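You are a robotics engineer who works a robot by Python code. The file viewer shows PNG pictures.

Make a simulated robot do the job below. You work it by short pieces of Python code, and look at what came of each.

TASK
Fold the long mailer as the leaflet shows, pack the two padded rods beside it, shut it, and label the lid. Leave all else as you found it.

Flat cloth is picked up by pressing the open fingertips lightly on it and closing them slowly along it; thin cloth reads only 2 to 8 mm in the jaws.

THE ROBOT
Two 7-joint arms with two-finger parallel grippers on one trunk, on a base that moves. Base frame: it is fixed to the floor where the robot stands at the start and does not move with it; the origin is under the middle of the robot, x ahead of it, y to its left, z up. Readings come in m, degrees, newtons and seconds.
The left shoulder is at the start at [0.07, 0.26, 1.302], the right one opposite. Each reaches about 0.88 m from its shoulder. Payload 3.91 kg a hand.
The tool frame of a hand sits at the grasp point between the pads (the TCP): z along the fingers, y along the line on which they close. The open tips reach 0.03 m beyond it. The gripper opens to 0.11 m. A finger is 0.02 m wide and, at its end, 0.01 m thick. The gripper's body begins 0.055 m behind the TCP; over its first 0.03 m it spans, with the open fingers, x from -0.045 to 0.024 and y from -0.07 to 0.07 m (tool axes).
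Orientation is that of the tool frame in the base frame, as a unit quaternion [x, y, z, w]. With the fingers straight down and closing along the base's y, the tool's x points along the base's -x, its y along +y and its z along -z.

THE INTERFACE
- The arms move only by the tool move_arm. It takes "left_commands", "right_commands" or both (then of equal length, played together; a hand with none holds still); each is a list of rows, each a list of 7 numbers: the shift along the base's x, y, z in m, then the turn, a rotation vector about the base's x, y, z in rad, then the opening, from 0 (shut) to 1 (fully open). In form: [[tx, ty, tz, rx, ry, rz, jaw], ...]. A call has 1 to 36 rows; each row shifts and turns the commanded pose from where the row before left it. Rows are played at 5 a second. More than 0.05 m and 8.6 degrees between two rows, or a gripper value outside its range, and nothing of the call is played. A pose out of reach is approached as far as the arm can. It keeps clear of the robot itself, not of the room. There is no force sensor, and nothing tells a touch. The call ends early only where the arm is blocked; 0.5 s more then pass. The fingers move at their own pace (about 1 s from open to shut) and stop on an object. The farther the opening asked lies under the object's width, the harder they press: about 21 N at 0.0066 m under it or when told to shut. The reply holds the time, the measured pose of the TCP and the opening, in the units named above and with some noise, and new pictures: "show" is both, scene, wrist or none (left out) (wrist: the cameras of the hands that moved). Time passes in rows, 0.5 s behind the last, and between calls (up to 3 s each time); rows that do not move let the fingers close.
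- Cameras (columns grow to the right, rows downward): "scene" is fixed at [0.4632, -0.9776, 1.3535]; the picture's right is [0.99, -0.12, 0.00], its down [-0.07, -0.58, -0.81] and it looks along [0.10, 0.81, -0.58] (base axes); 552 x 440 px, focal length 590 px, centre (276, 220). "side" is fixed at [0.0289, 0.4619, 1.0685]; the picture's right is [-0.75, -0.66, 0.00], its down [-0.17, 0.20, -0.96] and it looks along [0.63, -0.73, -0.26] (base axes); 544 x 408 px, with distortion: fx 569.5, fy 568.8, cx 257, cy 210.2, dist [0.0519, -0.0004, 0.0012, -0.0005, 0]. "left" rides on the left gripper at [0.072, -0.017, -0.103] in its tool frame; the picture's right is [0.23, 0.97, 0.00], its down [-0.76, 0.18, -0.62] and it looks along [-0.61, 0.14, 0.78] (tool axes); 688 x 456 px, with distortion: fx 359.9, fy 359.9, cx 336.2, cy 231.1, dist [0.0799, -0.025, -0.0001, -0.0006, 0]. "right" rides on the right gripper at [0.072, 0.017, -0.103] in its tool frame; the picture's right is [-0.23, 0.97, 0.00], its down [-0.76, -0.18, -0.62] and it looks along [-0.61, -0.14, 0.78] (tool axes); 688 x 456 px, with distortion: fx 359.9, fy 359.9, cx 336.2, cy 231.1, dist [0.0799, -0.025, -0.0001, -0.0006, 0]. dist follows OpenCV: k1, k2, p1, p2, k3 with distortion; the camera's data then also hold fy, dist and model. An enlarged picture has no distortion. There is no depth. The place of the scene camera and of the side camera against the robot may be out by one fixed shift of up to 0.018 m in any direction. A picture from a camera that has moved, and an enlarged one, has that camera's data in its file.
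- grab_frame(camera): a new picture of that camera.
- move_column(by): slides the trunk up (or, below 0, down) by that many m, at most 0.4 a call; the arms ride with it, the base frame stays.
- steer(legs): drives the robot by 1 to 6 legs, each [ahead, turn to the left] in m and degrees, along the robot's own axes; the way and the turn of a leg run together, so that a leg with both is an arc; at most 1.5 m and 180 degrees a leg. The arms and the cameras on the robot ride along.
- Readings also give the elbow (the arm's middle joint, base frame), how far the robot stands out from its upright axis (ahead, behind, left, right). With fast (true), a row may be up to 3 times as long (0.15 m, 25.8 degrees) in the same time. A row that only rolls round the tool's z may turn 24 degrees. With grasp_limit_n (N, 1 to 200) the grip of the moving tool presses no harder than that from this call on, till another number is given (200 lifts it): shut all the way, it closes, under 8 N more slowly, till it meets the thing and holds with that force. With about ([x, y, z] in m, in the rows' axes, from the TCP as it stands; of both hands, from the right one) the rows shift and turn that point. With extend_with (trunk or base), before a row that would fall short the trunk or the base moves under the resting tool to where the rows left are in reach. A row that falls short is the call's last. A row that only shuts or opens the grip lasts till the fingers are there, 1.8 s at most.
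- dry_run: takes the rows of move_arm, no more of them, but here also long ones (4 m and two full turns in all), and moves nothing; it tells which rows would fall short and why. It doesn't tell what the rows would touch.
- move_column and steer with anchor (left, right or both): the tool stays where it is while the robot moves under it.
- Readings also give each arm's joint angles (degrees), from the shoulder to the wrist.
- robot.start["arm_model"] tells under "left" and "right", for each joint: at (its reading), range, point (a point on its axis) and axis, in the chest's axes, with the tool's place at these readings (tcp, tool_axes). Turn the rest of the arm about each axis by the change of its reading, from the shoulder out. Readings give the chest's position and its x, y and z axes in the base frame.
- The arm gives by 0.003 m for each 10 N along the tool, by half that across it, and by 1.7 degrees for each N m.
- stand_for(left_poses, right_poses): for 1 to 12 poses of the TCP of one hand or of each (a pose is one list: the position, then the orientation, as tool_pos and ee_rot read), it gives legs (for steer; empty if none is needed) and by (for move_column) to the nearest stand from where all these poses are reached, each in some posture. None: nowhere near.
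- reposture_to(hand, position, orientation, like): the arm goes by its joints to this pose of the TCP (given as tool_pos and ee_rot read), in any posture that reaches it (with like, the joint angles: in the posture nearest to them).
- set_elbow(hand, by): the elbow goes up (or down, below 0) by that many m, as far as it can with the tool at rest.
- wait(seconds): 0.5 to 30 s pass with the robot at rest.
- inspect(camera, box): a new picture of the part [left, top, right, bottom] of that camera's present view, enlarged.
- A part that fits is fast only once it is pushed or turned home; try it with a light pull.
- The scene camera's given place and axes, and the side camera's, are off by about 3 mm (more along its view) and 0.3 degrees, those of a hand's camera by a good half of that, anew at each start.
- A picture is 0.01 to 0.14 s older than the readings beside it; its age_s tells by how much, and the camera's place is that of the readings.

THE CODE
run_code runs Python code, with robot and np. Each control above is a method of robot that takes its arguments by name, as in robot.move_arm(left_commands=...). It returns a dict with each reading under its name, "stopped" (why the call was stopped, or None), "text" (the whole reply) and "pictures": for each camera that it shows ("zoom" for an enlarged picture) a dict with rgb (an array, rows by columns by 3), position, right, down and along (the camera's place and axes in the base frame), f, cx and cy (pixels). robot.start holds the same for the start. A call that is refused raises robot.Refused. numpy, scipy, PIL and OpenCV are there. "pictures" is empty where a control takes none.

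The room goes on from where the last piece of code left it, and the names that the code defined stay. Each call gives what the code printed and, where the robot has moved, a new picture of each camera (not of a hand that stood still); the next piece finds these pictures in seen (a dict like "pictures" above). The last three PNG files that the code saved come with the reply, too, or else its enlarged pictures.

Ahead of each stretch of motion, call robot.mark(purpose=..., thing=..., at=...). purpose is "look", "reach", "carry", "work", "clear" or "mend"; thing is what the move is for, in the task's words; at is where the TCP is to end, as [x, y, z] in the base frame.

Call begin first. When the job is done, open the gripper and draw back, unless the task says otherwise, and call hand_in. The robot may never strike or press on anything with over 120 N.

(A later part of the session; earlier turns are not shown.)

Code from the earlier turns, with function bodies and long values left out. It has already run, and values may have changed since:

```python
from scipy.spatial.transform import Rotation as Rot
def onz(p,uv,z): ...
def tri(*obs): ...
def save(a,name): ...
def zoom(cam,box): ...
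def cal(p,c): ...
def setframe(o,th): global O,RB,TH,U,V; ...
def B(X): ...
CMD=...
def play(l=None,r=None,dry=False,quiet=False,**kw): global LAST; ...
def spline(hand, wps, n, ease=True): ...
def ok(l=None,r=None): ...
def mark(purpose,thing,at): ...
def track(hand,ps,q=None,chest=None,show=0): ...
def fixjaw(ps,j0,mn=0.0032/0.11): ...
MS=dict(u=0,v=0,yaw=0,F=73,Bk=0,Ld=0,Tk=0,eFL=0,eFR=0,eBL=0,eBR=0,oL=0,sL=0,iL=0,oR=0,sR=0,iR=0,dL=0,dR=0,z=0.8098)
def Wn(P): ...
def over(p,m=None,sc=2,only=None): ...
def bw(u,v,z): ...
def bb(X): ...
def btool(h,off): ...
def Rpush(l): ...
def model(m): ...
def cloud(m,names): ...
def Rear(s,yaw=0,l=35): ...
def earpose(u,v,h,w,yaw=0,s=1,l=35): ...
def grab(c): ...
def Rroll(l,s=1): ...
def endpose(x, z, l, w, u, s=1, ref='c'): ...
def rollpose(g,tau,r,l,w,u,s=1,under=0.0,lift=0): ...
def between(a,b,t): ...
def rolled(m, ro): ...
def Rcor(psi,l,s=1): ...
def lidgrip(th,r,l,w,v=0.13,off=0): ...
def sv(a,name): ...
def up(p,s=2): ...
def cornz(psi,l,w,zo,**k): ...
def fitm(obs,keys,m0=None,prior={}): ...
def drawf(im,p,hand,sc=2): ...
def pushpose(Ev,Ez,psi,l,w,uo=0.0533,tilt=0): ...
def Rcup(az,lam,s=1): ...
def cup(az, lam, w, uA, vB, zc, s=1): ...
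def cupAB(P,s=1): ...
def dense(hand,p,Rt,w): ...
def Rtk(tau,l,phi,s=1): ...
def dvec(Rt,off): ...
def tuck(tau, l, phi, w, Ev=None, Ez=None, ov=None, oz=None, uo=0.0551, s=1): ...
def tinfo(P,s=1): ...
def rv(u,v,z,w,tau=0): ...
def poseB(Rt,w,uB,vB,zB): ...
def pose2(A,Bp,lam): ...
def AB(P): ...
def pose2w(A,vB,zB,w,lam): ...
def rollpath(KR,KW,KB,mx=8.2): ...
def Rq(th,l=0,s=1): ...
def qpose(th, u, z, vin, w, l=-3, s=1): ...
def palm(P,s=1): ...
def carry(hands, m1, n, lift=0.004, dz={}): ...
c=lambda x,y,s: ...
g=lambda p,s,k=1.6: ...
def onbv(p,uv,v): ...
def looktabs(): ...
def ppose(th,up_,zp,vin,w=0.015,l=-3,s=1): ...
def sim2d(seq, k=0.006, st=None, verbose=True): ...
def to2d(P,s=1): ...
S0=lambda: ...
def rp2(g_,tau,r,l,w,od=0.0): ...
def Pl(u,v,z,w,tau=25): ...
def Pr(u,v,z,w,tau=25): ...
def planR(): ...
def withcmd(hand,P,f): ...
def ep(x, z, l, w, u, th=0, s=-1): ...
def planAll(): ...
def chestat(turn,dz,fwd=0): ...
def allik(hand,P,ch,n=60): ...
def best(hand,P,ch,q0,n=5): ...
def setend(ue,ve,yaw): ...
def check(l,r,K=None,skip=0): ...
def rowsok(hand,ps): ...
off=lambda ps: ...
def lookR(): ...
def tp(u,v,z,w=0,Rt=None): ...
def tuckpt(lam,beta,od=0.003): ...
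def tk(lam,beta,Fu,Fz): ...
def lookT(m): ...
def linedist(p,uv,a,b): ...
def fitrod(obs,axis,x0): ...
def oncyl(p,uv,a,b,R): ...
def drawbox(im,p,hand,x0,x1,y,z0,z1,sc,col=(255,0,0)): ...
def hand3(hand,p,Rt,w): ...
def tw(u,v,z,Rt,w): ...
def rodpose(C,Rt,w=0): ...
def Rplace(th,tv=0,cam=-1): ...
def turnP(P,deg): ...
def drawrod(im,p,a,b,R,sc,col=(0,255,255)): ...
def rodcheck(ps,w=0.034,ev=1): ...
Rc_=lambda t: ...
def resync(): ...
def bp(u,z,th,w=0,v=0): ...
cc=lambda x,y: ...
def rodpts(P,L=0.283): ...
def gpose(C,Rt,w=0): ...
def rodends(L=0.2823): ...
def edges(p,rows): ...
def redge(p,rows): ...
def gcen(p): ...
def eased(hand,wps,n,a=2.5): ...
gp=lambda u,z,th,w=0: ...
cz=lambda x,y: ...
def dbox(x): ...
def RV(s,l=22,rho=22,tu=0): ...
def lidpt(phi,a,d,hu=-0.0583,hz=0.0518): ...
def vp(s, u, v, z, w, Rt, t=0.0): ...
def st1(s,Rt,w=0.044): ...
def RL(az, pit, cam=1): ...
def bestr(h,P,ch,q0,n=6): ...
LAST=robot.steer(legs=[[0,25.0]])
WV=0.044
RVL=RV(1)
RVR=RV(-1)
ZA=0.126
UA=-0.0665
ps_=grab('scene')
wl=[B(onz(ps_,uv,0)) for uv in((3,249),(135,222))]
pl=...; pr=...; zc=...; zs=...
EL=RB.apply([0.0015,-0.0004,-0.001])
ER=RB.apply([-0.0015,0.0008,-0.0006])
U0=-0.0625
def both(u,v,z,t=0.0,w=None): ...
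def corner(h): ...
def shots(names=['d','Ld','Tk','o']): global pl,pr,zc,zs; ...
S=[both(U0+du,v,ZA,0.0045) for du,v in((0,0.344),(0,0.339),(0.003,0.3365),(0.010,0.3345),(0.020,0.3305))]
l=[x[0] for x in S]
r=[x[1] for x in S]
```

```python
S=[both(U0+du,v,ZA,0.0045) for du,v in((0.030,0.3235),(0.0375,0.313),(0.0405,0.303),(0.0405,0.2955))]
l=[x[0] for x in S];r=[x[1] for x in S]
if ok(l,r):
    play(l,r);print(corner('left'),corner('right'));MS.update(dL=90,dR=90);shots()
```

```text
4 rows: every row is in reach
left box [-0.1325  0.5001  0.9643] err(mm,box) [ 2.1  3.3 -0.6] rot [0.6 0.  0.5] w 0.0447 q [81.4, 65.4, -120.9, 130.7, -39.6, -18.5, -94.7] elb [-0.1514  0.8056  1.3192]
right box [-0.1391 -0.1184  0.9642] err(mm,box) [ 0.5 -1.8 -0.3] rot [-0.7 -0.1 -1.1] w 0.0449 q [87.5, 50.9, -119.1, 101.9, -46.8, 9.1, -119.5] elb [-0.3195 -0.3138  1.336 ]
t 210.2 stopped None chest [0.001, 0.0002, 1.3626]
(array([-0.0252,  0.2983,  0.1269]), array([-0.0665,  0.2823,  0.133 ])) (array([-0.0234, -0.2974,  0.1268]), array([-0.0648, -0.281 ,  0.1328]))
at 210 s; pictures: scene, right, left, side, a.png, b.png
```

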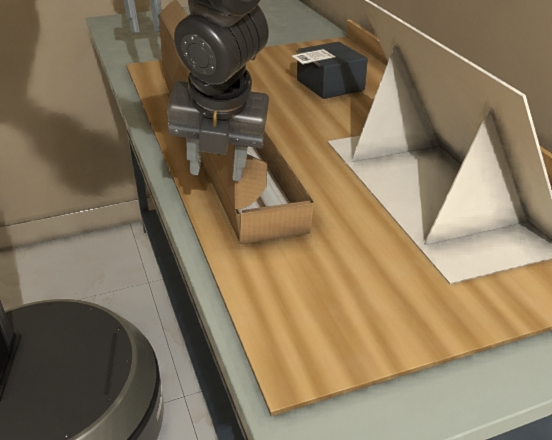

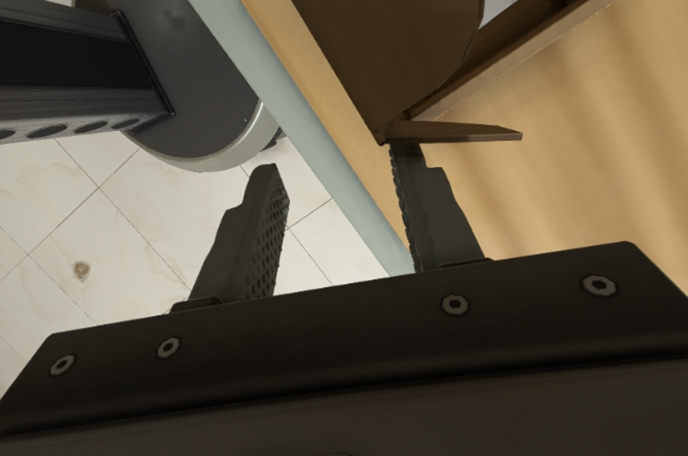

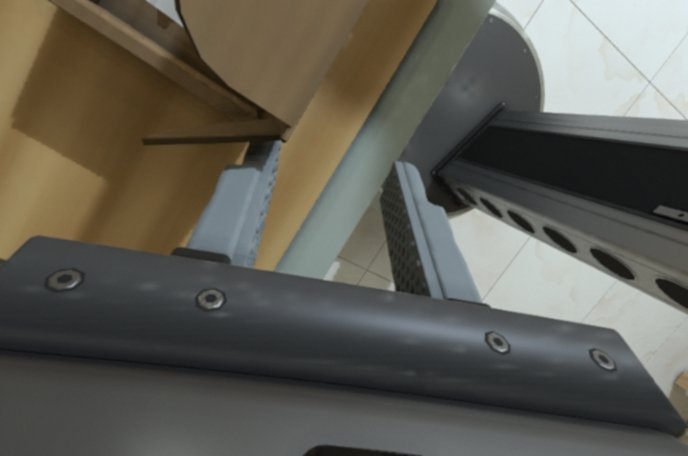

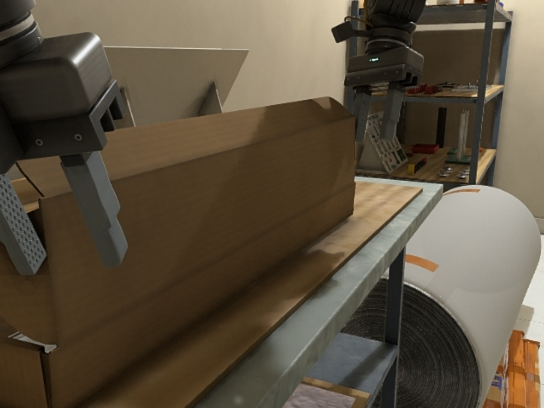

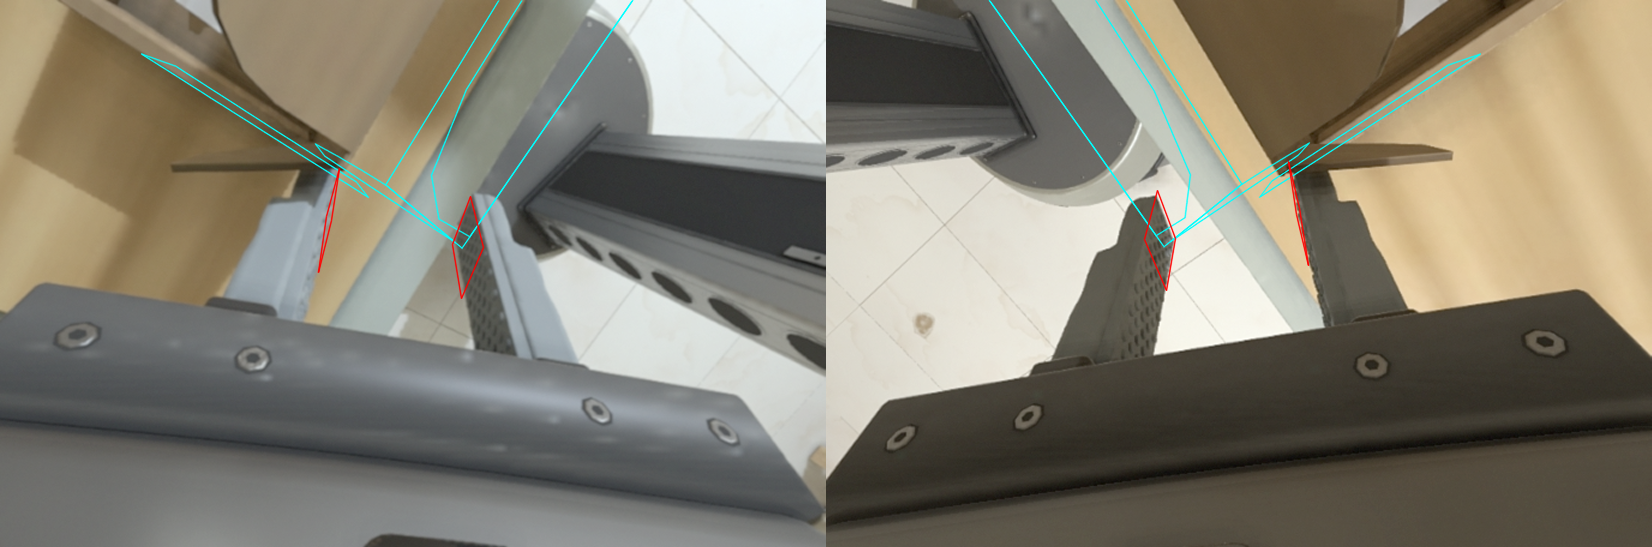

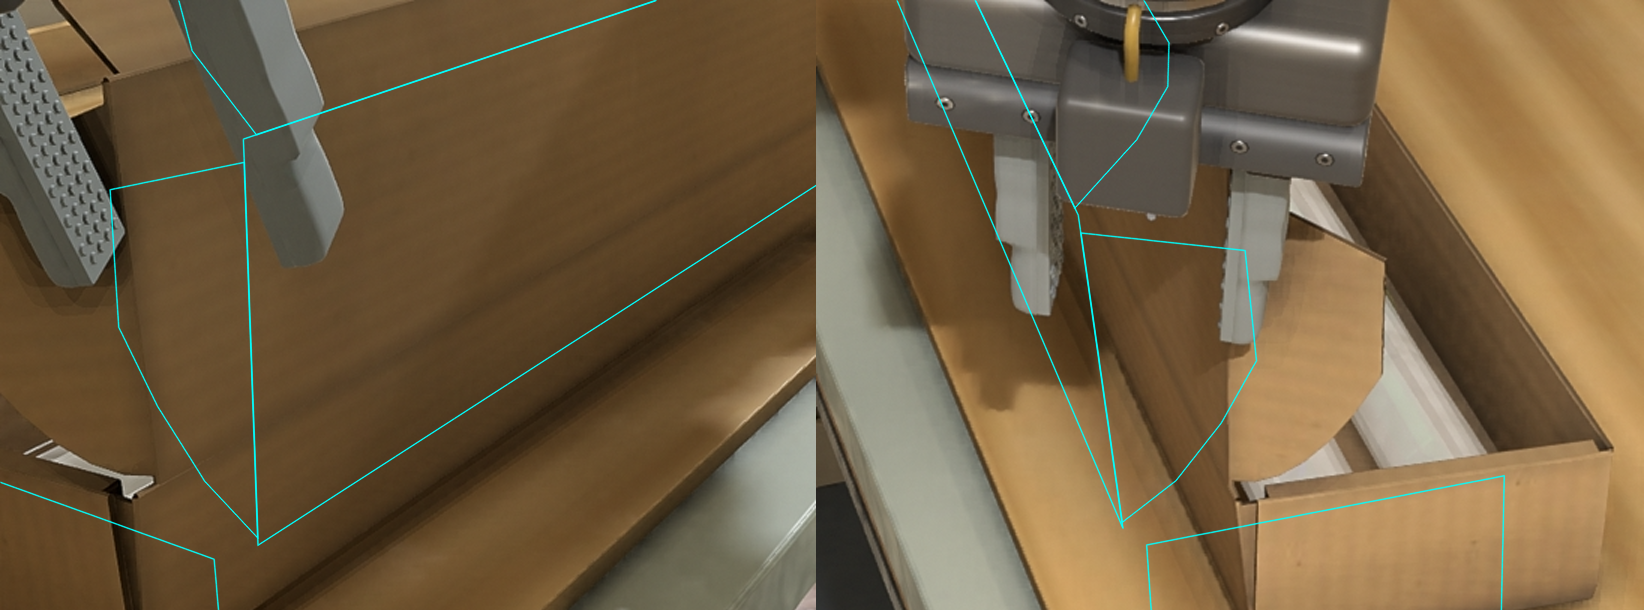

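```python
zs=cal(zoom('scene',[215,140,335,250]),'scene');zc=cal(zoom('side',[0,150,200,400]),'side')
print(zs['rgb'].shape,zc['rgb'].shape)
save(g(zs,2,1.2),'a.png');save(np.hstack([g(pl,2,1.6)[:420,:800],g(pr,2,1.6)[:420,500:1300]]),'b.png')
M_=dict(MS,u=MS['u']+0.035,dL=55,dR=55)
save(np.hstack([over(dict(pl,rgb=g(pl,1,1.5).astype(np.uint8)),M_,2,['d','Ld','Tk','o'])[:420,:800],over(dict(pr,rgb=g(pr,1,1.5).astype(np.uint8)),M_,2,['d','Ld','Tk','o'])[:420,500:1300]]),'c.png')
```

```text
(440, 552, 3) (410, 544, 3)
at 210 s; pictures: a.png, b.png, c.png
```

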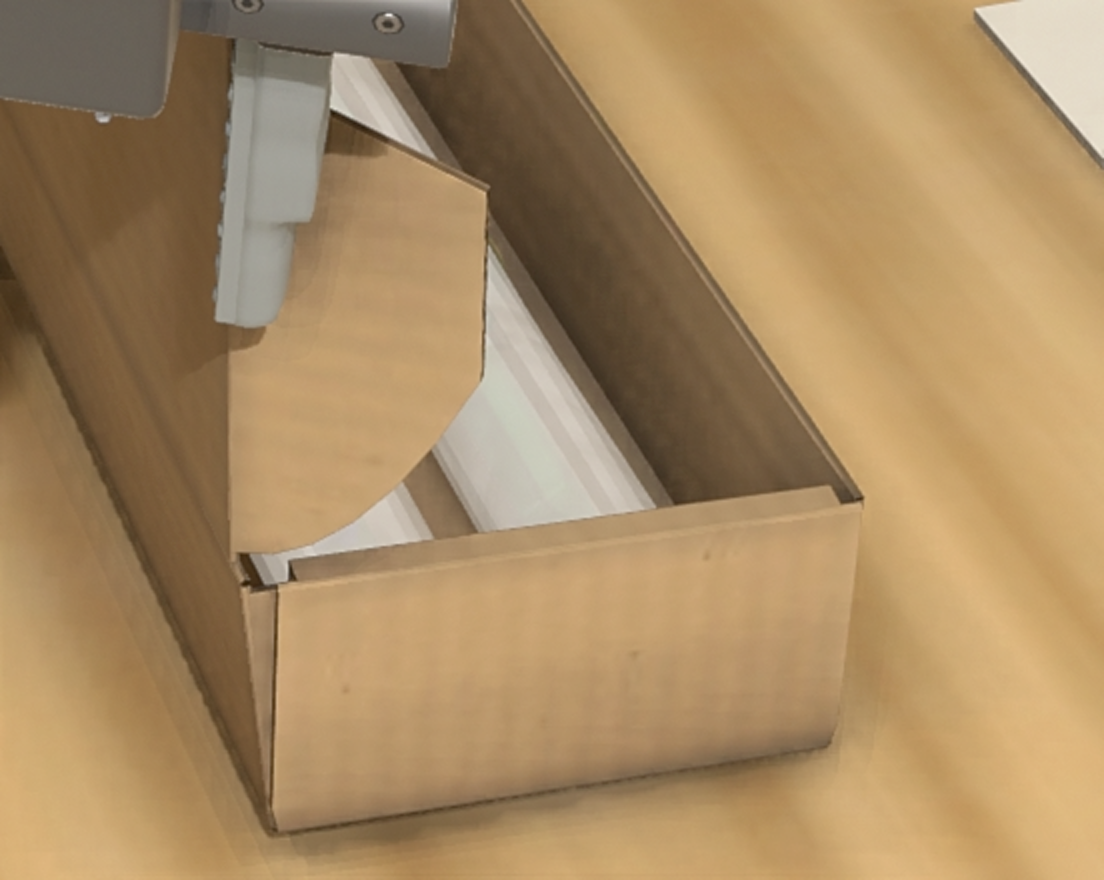

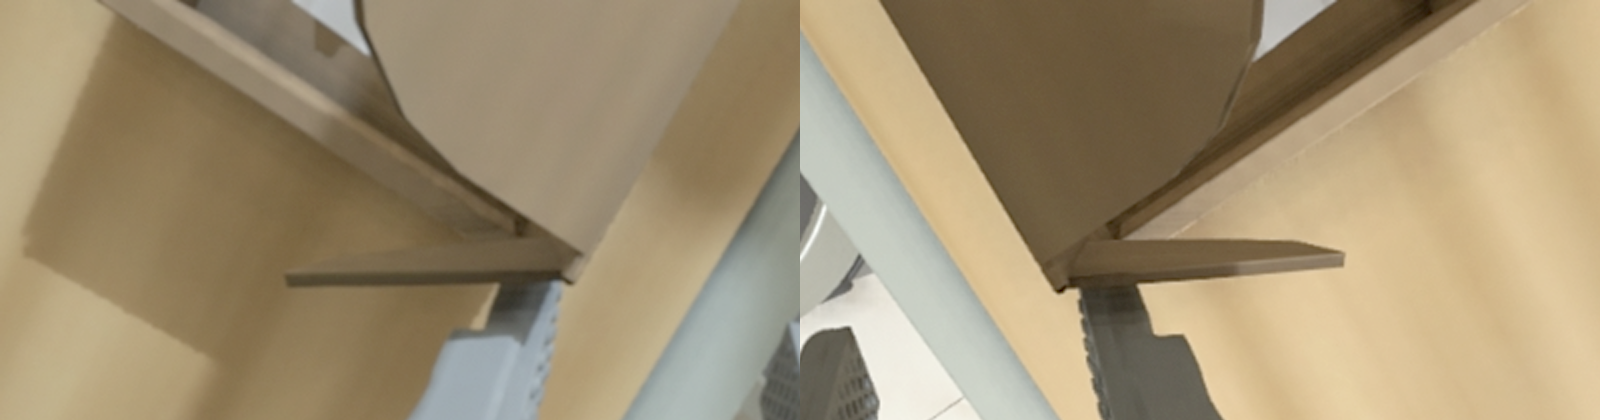

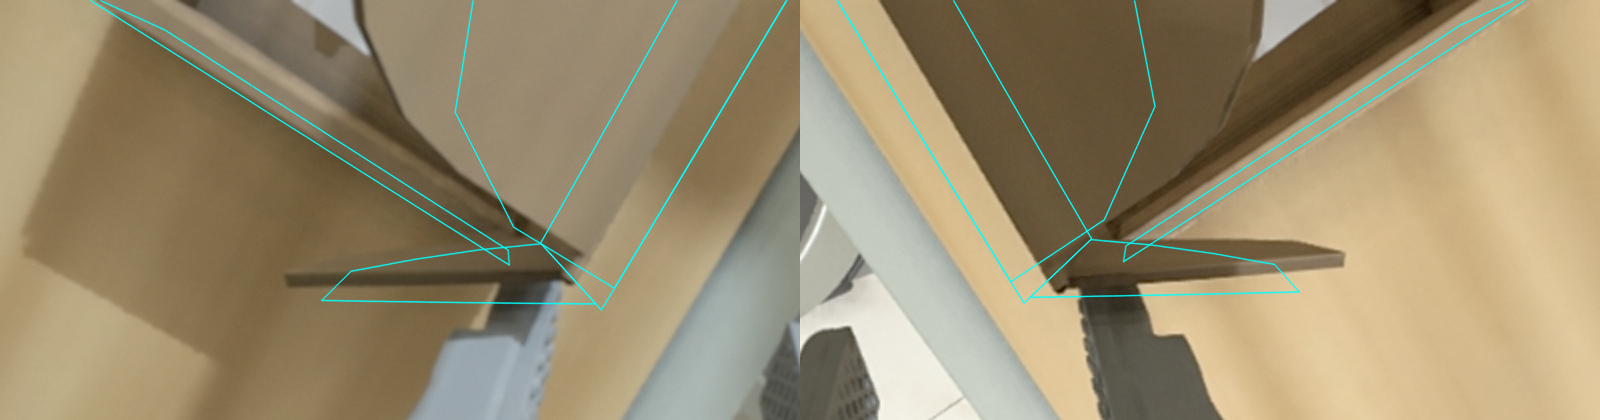

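```python
c2=lambda x,y:c(x,y,2)
obs=[(zs,c2(274,830),'oR',0,-0.001),(zs,c2(829,743),'oR',1,-0.001),(zs,c2(860,505),'oR',2),(zs,c2(277,592),'oR',3),(zs,c2(484,376),'dR',3),(zs,c2(487,190),'dR',4),
(pr,c2(1043,260),'dR',4),(pl,c2(287,280),'dL',4),(pl,c2(572,276),'Ld',3),(pr,c2(757,282),'Ld',0)]
MS.update(fitm(obs,['u','v','yaw','Ld','dL','dR'],M_));print(MS)
save(np.hstack([over(dict(pl,rgb=g(pl,1,1.5).astype(np.uint8)),MS,2,['d','Ld','Tk','o'])[:420,:800],over(dict(pr,rgb=g(pr,1,1.5).astype(np.uint8)),MS,2,['d','Ld','Tk','o'])[:420,500:1300]]),'c.png')
zs3=cal(zoom('scene',[130,0,330,260]),'scene')
save(np.hstack([over(zc,MS,2,['d','Ld','Tk','oL'])[:820,200:900],over(zs3,MS,2,['F','oL','oR','Tk'])[:820,200:1000]]),'a.png')
```

```text
{'u': -0.0527, 'v': 0.1908, 'yaw': -0.8458, 'Ld': 5.8497, 'dL': 56.5523, 'dR': 61.1391} res [5.1 2.9 0.8 4.1 3.2 3.3 4.9 0.1 3.3 1.7]
{'u': -0.0527, 'v': 0.1908, 'yaw': -0.8458, 'F': 90, 'Bk': 85, 'Ld': 5.8497, 'Tk': 49, 'eFL': 90, 'eFR': 90, 'eBL': 90, 'eBR': 90, 'oL': 90, 'sL': 90, 'iL': 90, 'oR': 89.5, 'sR': 90, 'iR': 90, 'dL': 56.5523, 'dR': 61.1391, 'z': 0.8098}
at 210 s; pictures: c.png, a.png
```

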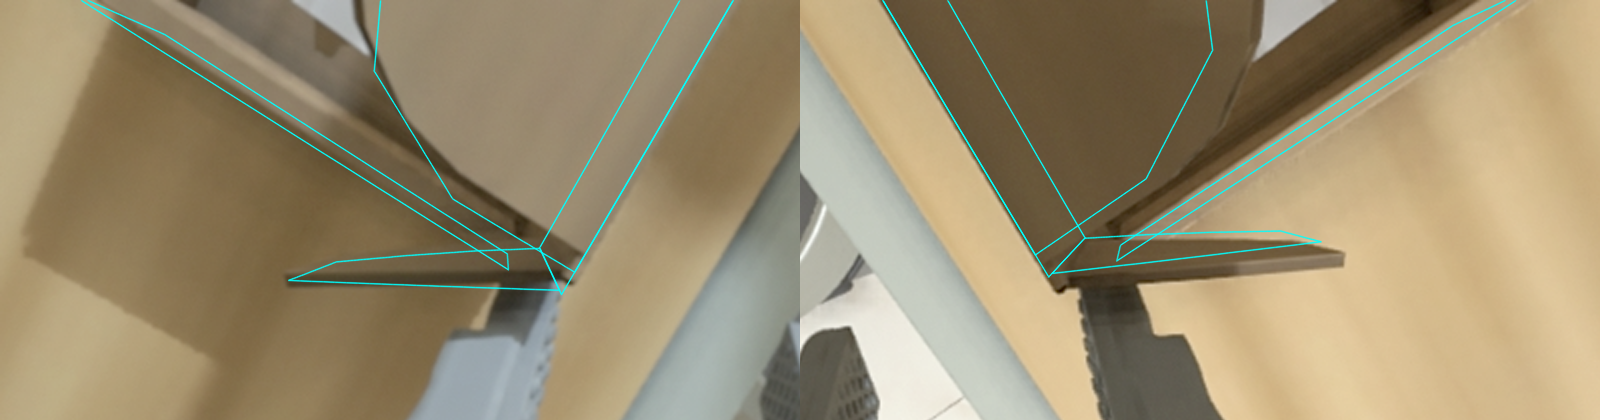

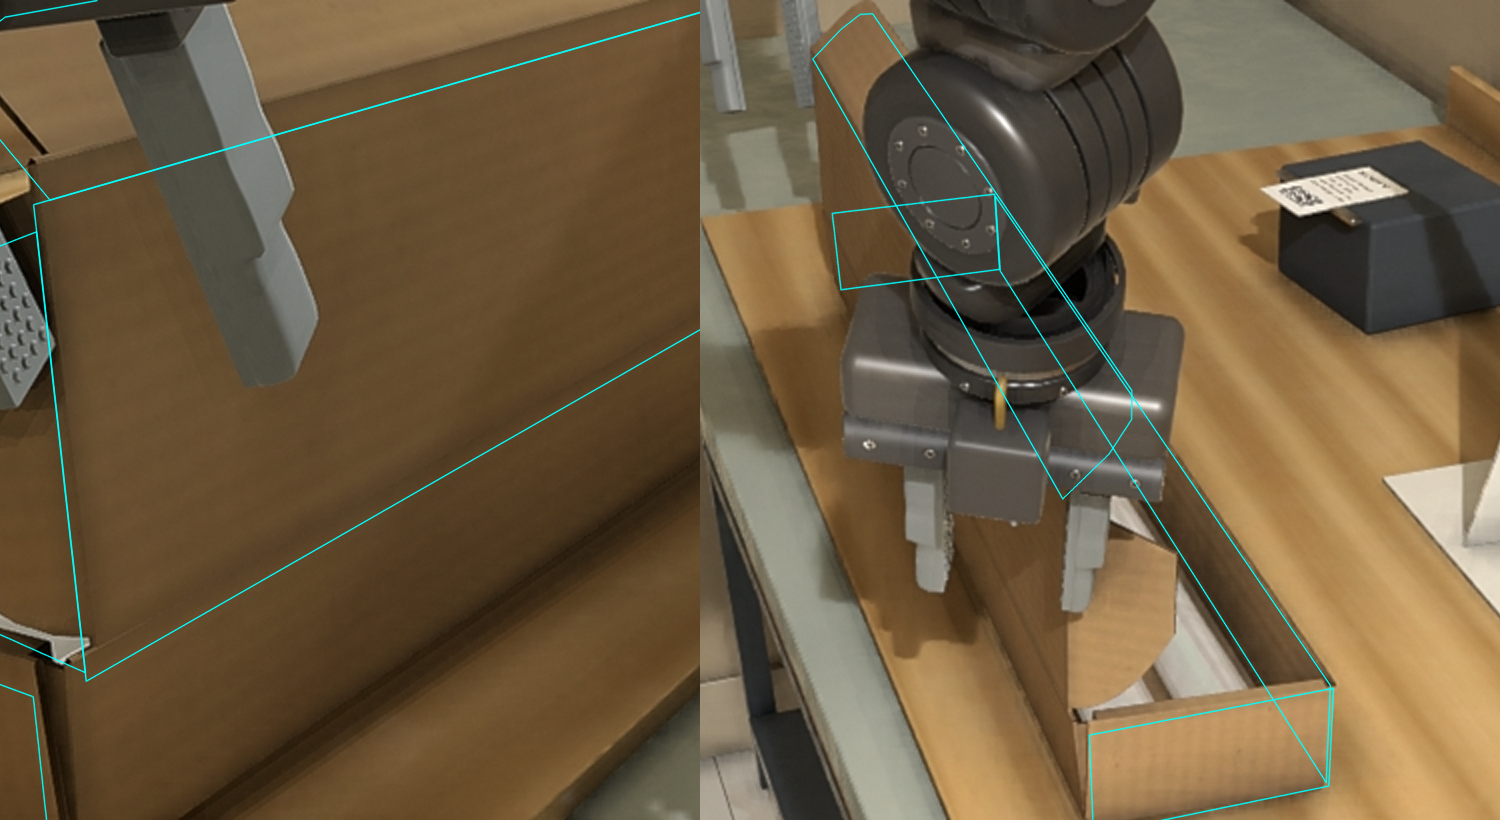

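```python
obs2=obs+[(zc,c2(232,162),'Ld',3)]
Mr=dict(MS,roll=2.5,z=0.812,Ld=3);Mr.update(fitm(obs2,['u','v','yaw','Ld','dL','dR','roll','z'],Mr));print(model(Mr)['bot'].round(4))
save(np.hstack([over(dict(pl,rgb=g(pl,1,1.5).astype(np.uint8)),Mr,2,['d','Ld','Tk','o'])[:420,:800],over(dict(pr,rgb=g(pr,1,1.5).astype(np.uint8)),Mr,2,['d','Ld','Tk','o'])[:420,500:1300]]),'c.png')
```

```text
{'u': -0.0565, 'v': 0.1888, 'yaw': -0.783, 'Ld': 4.1507, 'dL': 54.9204, 'dR': 58.5207, 'roll': 2.9416, 'z': 0.8142} res [0.8 0.4 0.8 0.4 0.6 1.1 0.7 0.6 1.5 1.  0.9]
[[-0.1144 -0.1174  0.817 ]
 [-0.007  -0.1189  0.8114]
 [ 0.0014  0.495   0.8114]
 [-0.106   0.4965  0.817 ]]
at 210 s; pictures: c.png
```

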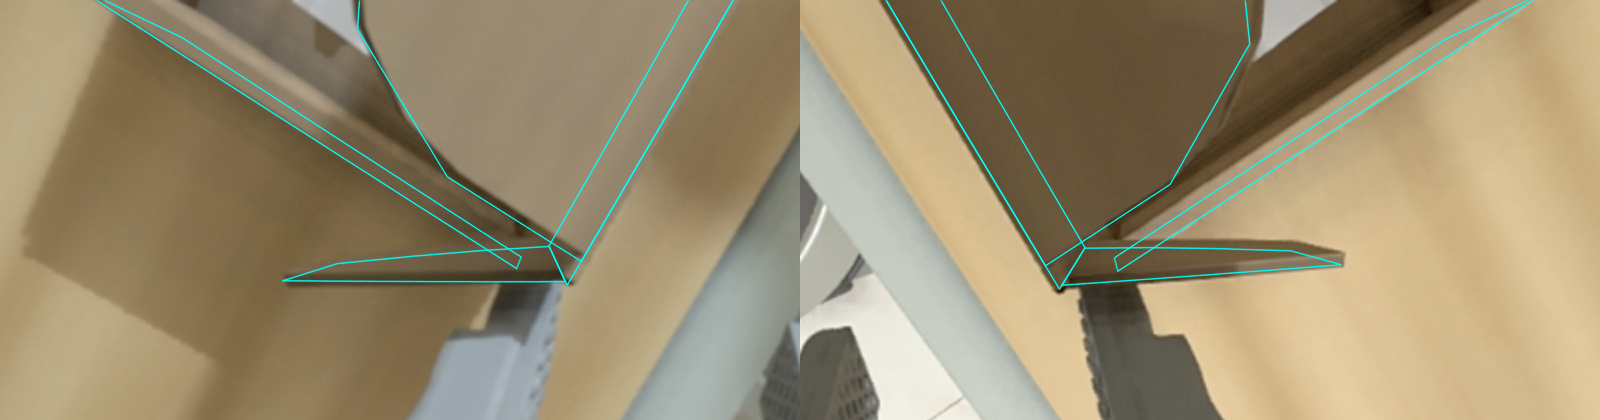

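```python
MS.update(u=-0.0565,v=0.1888,yaw=-0.78,Ld=2.5,dL=35,dR=35);ALL=cloud(MS,['F','Bk','Ld','Tk','e','o','s','i','d'])
def vq(s,u,v,z,w,Rt): return (bw(u,s*v,0.8098+z)-Rt.apply([0,-s*w/2,0.03]),Rt,w/0.11)
def padA(h):
    s=1 if h=='left' else -1;w=LAST[h+'_gripper_width'];return np.round(btool(h,[0,-s*w/2,0.03])-[0,0,0.8098],4),np.round(btool(h,[0,s*w/2,0.03])-[0,0,0.8098],4)
print(padA('left'),padA('right'))
eu=bw(1,0,0)-bw(0,0,0);ev=bw(0,1,0)-bw(0,0,0);LQ=42
TR={}
for h,s in(('left',1),('right',-1)):
    p,R,j=CMD[h];dn=(p-0.006*eu+[0,0,-0.006],R,j);o1=(dn[0]+s*ev*0.012+eu*0.002,R,j)
    rest=withcmd(h,o1,lambda:spline(h,[vq(s,-0.052,0.350,0.130,0.056,RV(s,27,38)),vq(s,-0.042,0.368,0.138,0.09,RV(s,35,64)),vq(s,-0.038,0.351,0.127,0.11,RV(s,LQ,90))],10))
    TR[h]=[dn,o1]+fixjaw(rest,j);TR[h][-1]=TR[h][-1][:2]+(1.0,)
l,r=TR['left'],TR['right'];print([round(x[2]*110) for x in l]);check(l,r);print(rowsok('left',l),rowsok('right',r))
sw=lambda s:[vq(s,-0.022,0.297,0.126,0.11,RV(s,LQ,90)),vq(s,0.0,0.297,0.1,0.11,RV(s,LQ,90)),vq(s,0.024,0.297,0.066,0.08,RV(s,LQ,90))]
print(track('left',l+sw(1),show=4)[:3],track('right',r+sw(-1),show=4)[:3]);ok(l,r)
```

```text
(array([-0.0595,  0.3073,  0.1235]), array([-0.1008,  0.2913,  0.1296])) (array([-0.0575, -0.3056,  0.1234]), array([-0.0988, -0.2892,  0.1295]))
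[44, 44, 49, 54, 62, 71, 79, 88, 94, 99, 105, 110]
1 L [-0.088  0.296  0.121] box 0.001 stand 0.41 | R [-0.085 -0.295  0.121] box 0.001 stand 0.24 | hands 0.529
2 L [-0.086  0.308  0.121] box 0.002 stand 0.42 | R [-0.083 -0.307  0.121] box 0.001 stand 0.24 | hands 0.553
3 L [-0.08   0.323  0.128] box 0.007 stand 0.43 | R [-0.079 -0.323  0.128] box 0.006 stand 0.23 | hands 0.603
4 L [-0.075  0.333  0.135] box 0.012 stand 0.44 | R [-0.076 -0.333  0.135] box 0.012 stand 0.22 | hands 0.618
5 L [-0.072  0.335  0.142] box 0.015 stand 0.45 | R [-0.072 -0.335  0.142] box 0.015 stand 0.21 | hands 0.614
6 L [-0.069  0.336  0.15 ] box 0.021 stand 0.46 | R [-0.069 -0.335  0.15 ] box 0.020 stand 0.20 | hands 0.606
7 L [-0.066  0.336  0.157] box 0.027 stand 0.47 | R [-0.066 -0.335  0.157] box 0.026 stand 0.20 | hands 0.598
8 L [-0.063  0.335  0.161] box 0.030 stand 0.47 | R [-0.063 -0.335  0.161] box 0.030 stand 0.19 | hands 0.589
9 L [-0.058  0.333  0.162] box 0.027 stand 0.46 | R [-0.058 -0.333  0.162] box 0.027 stand 0.19 | hands 0.580
10 L [-0.052  0.327  0.162] box 0.022 stand 0.44 | R [-0.053 -0.328  0.162] box 0.022 stand 0.18 | hands 0.566
11 L [-0.046  0.319  0.163] box 0.016 stand 0.43 | R [-0.046 -0.32   0.163] box 0.016 stand 0.17 | hands 0.549
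12 L [-0.038  0.31   0.164] box 0.013 stand 0.41 | R [-0.038 -0.31   0.164] box 0.013 stand 0.17 | hands 0.530
(np.float64(0.0186), np.float64(7.1)) (np.float64(0.0185), np.float64(7.1))
1 [  80.   65. -121.  131.  -38.  -20.  -96.] 0.0 elb [-0.15  0.81  1.31] stand 0.406
5 [  82.   76. -120.  127.  -36.   -6.  -87.] 0.0 elb [-0.21  0.85  1.33] stand 0.447
9 [  82.   80. -119.  124.  -32.    4.  -64.] 0.0 elb [-0.23  0.86  1.34] stand 0.453
13 [  79.   69. -117.  120.  -24.    4.  -37.] 0.0 elb [-0.17  0.82  1.32] stand 0.355
15 [  72.   61. -118.  102.  -17.   12.  -42.] 0.0 elb [-0.14  0.79  1.29] stand 0.365
1 [  87.   51. -119.  102.  -46.    9. -121.] 0.0 elb [-0.32 -0.31  1.33] stand 0.24
5 [  87.   55. -117.   93.  -48.   22. -110.] 0.0 elb [-0.34 -0.33  1.34] stand 0.213
9 [  84.   55. -111.   87.  -50.   32.  -87.] 0.0 elb [-0.34 -0.33  1.33] stand 0.181
13 [  78.   48. -103.   86.  -48.   31.  -60.] 0.0 elb [-0.31 -0.3   1.3 ] stand 0.144
15 [  73.   36. -108.   62.  -45.   41.  -69.] 0.0 elb [-0.26 -0.25  1.26] stand 0.121
(np.float64(4.897824761758466e-05), np.float64(14.986107859505495), np.float64(10.567648985609111)) (np.float64(4.244080752338755e-05), np.float64(28.10153183324462), np.float64(15.456053943892314))
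12 rows: every row is in reach
at 210 s; pictures: scene, side
```

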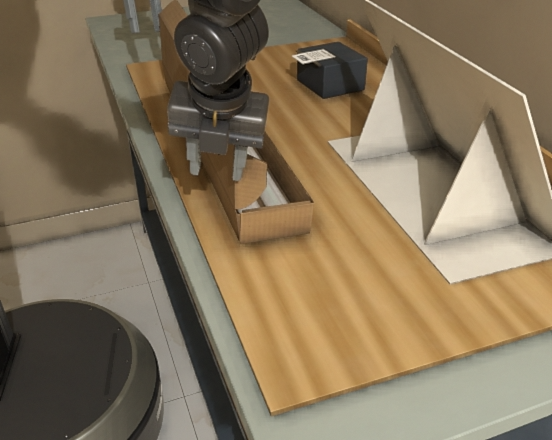

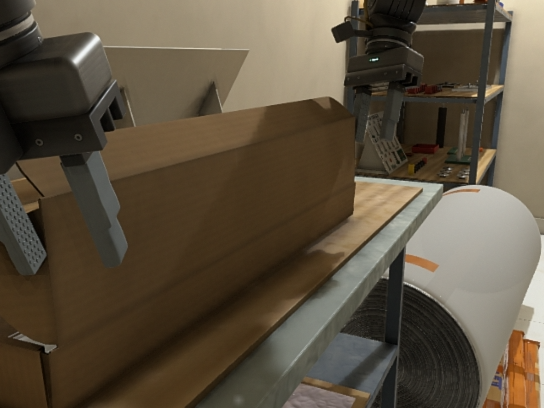

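```python
mark('mend','dust flaps of the mailer: set the box down and take them with the pads',l[-1][0]);play(l,r);print(padA('left'),padA('right'));shots()
```

```text
left box [-0.0892  0.5196  0.9946] err(mm,box) [ 0.8  0.1 -1.3] rot [ 0.1  0.  -0.1] w 0.1099 q [76.9, 77.0, -113.9, 119.2, -27.3, 9.5, -43.8] elb [-0.2116  0.8515  1.3256]
right box [-0.0994 -0.141   0.996 ] err(mm,box) [-0.4 -0.1  0.1] rot [-0.   0.3 -0.2] w 0.1096 q [79.1, 52.2, -104.1, 81.9, -51.9, 36.1, -67.3] elb [-0.326  -0.3181  1.3082]
t 213.3 stopped None chest [0.0012, 0.0004, 1.3626]
(array([-0.0372,  0.3511,  0.1258]), array([-0.0373,  0.2694,  0.1992])) (array([-0.0388, -0.351 ,  0.1273]), array([-0.0381, -0.2695,  0.2005]))
at 213 s; pictures: scene, right, left, side, a.png, b.png
```

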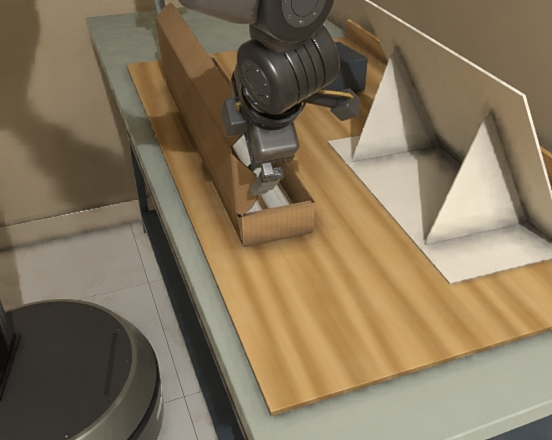

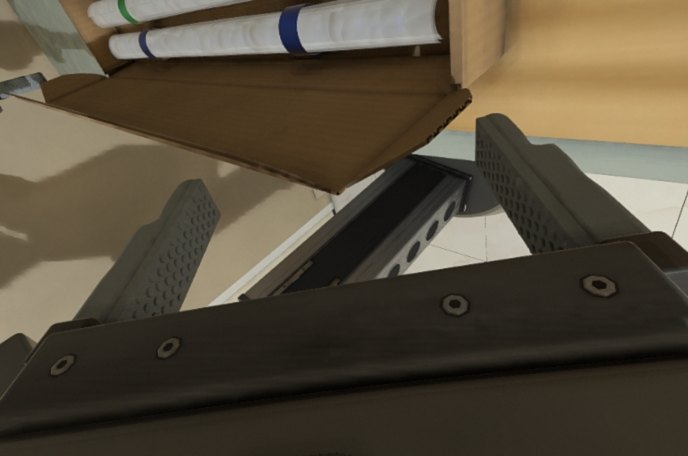

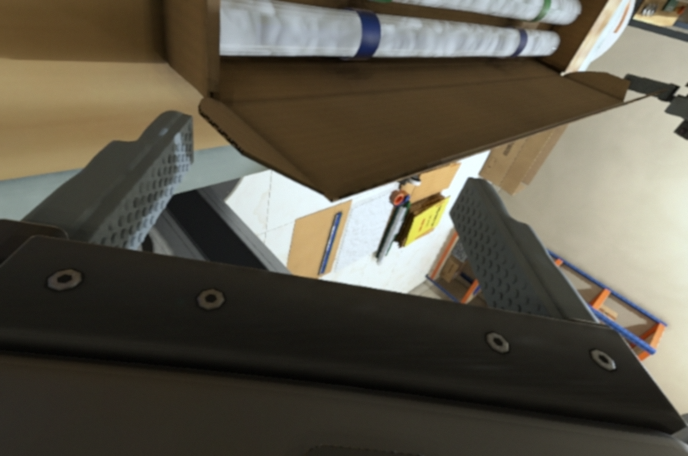

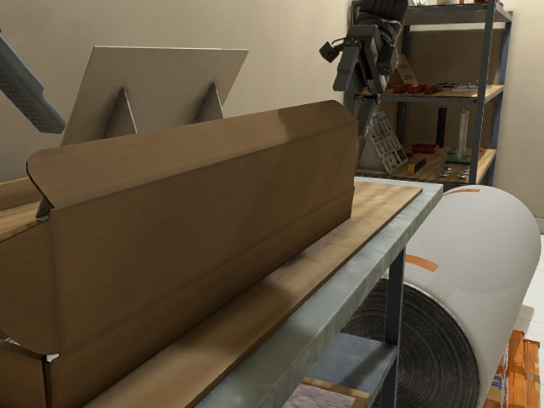

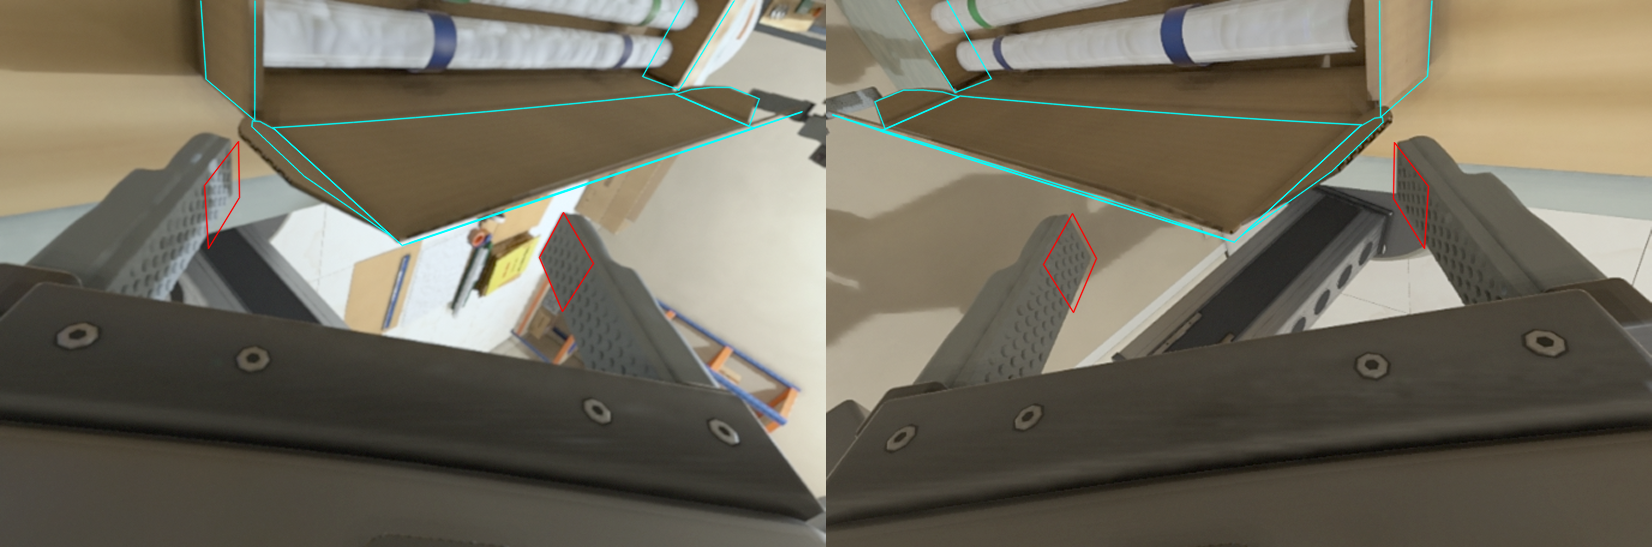

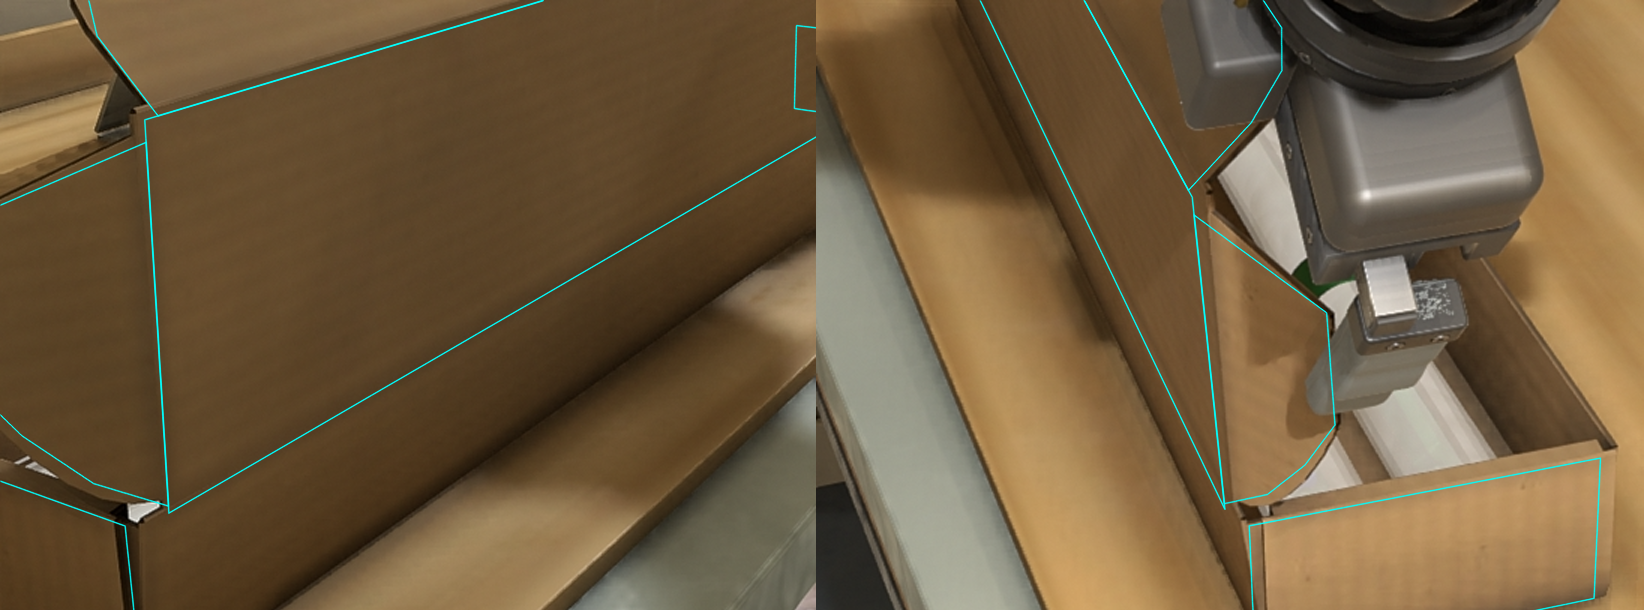

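```python
zs=cal(zoom('scene',[215,140,335,250]),'scene');zc=cal(zoom('side',[0,190,150,390]),'side');zl=zoom('left',[160,60,400,219]);zr=zoom('right',[290,60,530,219])
save(np.hstack([g(zs,1.5,1.2)[:615],g(zc,1.5,1.6)[:615]]),'a.png');save(np.hstack([g(zl,1.2,1.8),g(zr,1.2,1.8)]),'b.png');print(zl['rgb'].shape)
```

```text
(452, 688, 3)
at 213 s; pictures: a.png, b.png
```

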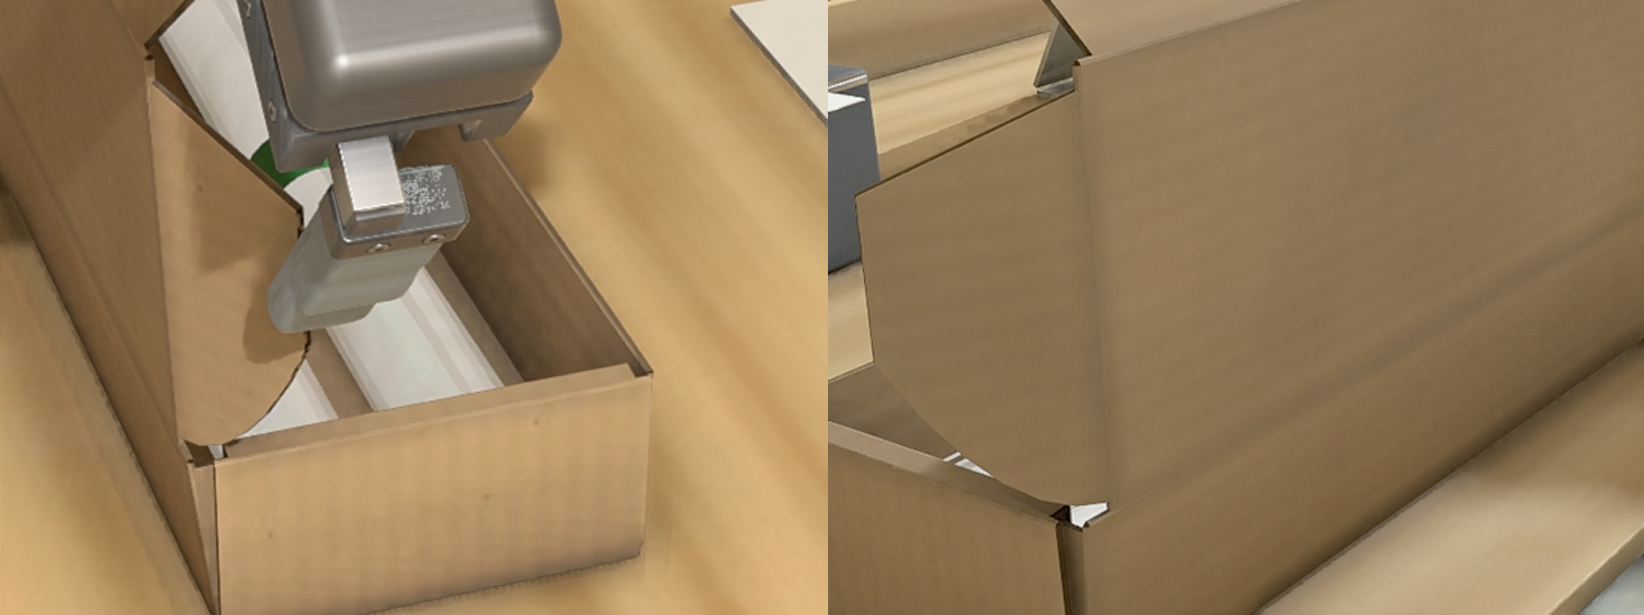

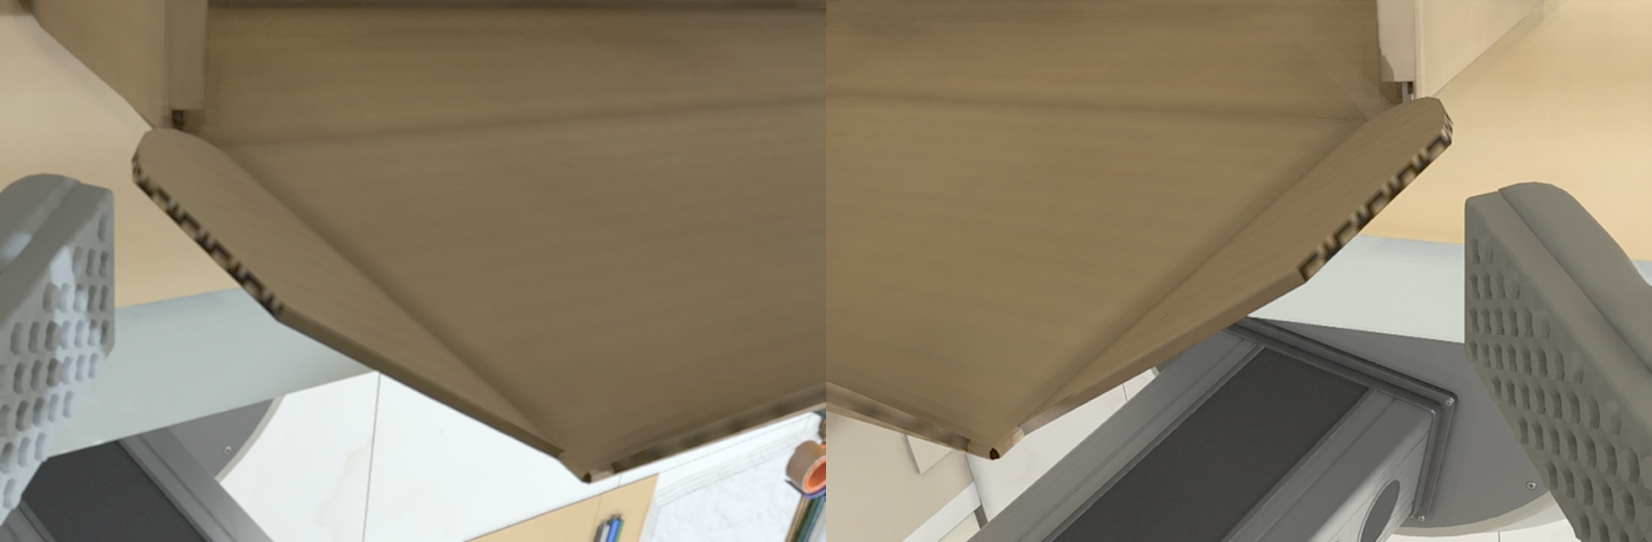

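```python
c15=lambda x,y:c(x,y,1.5);c12=lambda x,y:c(x,y,1.2)
obs=[(zs,c15(640,553),'oR',1,-0.001),(zs,c15(651,376),'oR',2),(zs,c15(216,463),'oR',3),(zs,c15(302,213),'dR',4),(zs,c15(307,345),'dR',3),(zs,c15(150,60),'Ld',0),
(zc,c15(857-828,196),'dL',4),(zc,c15(873-828,361),'dL',3),(zc,c15(1079-828,66),'Ld',3),(zc,c15(1057-828,521),'oL',3),
(zl,c12(281,313),'dL',4),(zl,c12(137,170),'dL',3),(zl,c12(587,476),'Ld',3),(zr,c12(1302-826,275),'dR',4),(zr,c12(1449-826,133),'dR',3),(zr,c12(994-826,453),'Ld',0)]
MS.update(fitm(obs,['u','v','yaw','Ld','dL','dR']));M=model(MS)
for k in('dL','dR'): print(k,[np.round(bb(Wn(M[k][i])[0])-[0,0,0.8098],4) for i in(0,3,4)])
print('tri',np.round(bb(tri([(zl,c12(281,313)),(zc,c15(857-828,196))])[0] if isinstance(tri([(zl,c12(281,313)),(zc,c15(857-828,196))]),tuple) else tri([(zl,c12(281,313)),(zc,c15(857-828,196))]))-[0,0,0.8098],4))
print('Tk',[np.round(bb(Wn(M['Tk'][i])[0])-[0,0,0.8098],4) for i in(0,3)]);print(padA('left'),padA('right'))
```

```text
{'u': -0.0523, 'v': 0.1895, 'yaw': -0.5541, 'Ld': 2.256, 'dL': 27.8123, 'dR': 27.9606} res [0.9 0.8 0.7 0.9 1.2 0.5 1.5 1.7 1.2 1.5 0.9 1.  1.7 0.6 1.2 0.6]
dL [array([-0.0585,  0.297 ,  0.0543]), array([-0.0401,  0.3359,  0.0992]), array([-0.0418,  0.3359,  0.1352])]
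dR [array([-0.0585, -0.297 ,  0.0543]), array([-0.04  , -0.3359,  0.0992]), array([-0.0417, -0.3359,  0.1352])]
Traceback (most recent call last):
  File "code245", line 8, in <module>
    print('tri',np.round(bb(tri([(zl,c12(281,313)),(zc,c15(857-828,196))])[0] if isinstance(tri([(zl,c12(281,313)),(zc,c15(857-828,196))]),tuple) else tri([(zl,c12(281,313)),(zc,c15(857-828,196))]))-[0,0,0.8098],4))
                                                                                            ~~~^^^^^^^^^^^^^^^^^^^^^^^^^^^^^^^^^^^^^^^^^^^
  File "code2", line 31, in tri
    o,d=ray(p,uv);M=np.eye(3)-np.outer(d,d);A+=M;b+=M@o;rs.append((o,M))
        ~~~^^^^^^
  File "code2", line 8, in ray
    fx=p['f'];fy=p.get('fy',fx)
       ~^^^^^
TypeError: tuple indices must be integers or slices, not str
at 213 s; pictures: none, as the robot has not moved
```

```python
print(padA('left'),padA('right'))
def sil(phi,Tk,u0,u1):
    pts=[lidpt(phi,a,-0.0013) for a in np.linspace(0,0.1045,100)]+[lidpt(phi,0.1035+r*np.cos(np.radians(Tk))+0.0013*np.sin(np.radians(Tk)),r*np.sin(np.radians(Tk))-0.0013*np.cos(np.radians(Tk))) for r in np.linspace(0,0.0475,60)]
    pts=np.array(pts);m=(pts[:,0]>=u0)&(pts[:,0]<=u1);return pts[m,1].max() if m.any() else np.nan
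for ph in(92.7,85,78,70,62,55,48,42,37,33):
    u,z=lidpt(ph,0.074,0.032);uc=u+0.009;top=sil(ph,49,uc-0.009,uc+0.009);print(ph,round(uc,4),round(z,4),'top',round(top,4),'w',round((top-z)/np.sin(np.radians(LQ)),4),'crease u',round(lidpt(ph,0.1035,0)[0],4),'flap low',[round(lidpt(ph,a,d)[1],4) for a,d in((0.012,0.017),(0.028,0.032),(0.046,0.044))])
```

```text
(array([-0.04  ,  0.3505,  0.1258]), array([-0.0405,  0.2688,  0.1992])) (array([-0.0444, -0.3516,  0.1273]), array([-0.0434, -0.2701,  0.2005]))
92.7 -0.0208 0.1272 top 0.1889 w 0.0922 crease u -0.0632 flap low [np.float64(0.0646), np.float64(0.0813), np.float64(0.0998)]
85 -0.011 0.1227 top 0.1839 w 0.0914 crease u -0.0493 flap low [np.float64(0.0623), np.float64(0.0769), np.float64(0.0938)]
78 -0.0026 0.1175 top 0.1772 w 0.0892 crease u -0.0368 flap low [np.float64(0.06), np.float64(0.0725), np.float64(0.0876)]
70 0.0061 0.1104 top 0.165 w 0.0816 crease u -0.0229 flap low [np.float64(0.0573), np.float64(0.0672), np.float64(0.08)]
62 0.0137 0.1021 top 0.1519 w 0.0744 crease u -0.0097 flap low [np.float64(0.0544), np.float64(0.0615), np.float64(0.0718)]
55 0.0194 0.0941 top 0.1407 w 0.0698 crease u 0.0011 flap low [np.float64(0.0519), np.float64(0.0564), np.float64(0.0642)]
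48 0.024 0.0854 top 0.1299 w 0.0666 crease u 0.011 flap low [np.float64(0.0493), np.float64(0.0512), np.float64(0.0565)]
42 0.0271 0.0775 top 0.1227 w 0.0675 crease u 0.0186 flap low [np.float64(0.0472), np.float64(0.0468), np.float64(0.0499)]
37 0.0291 0.0708 top 0.1157 w 0.0672 crease u 0.0244 flap low [np.float64(0.0454), np.float64(0.0431), np.float64(0.0443)]
33 0.0302 0.0653 top 0.1098 w 0.0666 crease u 0.0285 flap low [np.float64(0.0441), np.float64(0.0402), np.float64(0.04)]
at 213 s; pictures: none, as the robot has not moved
```

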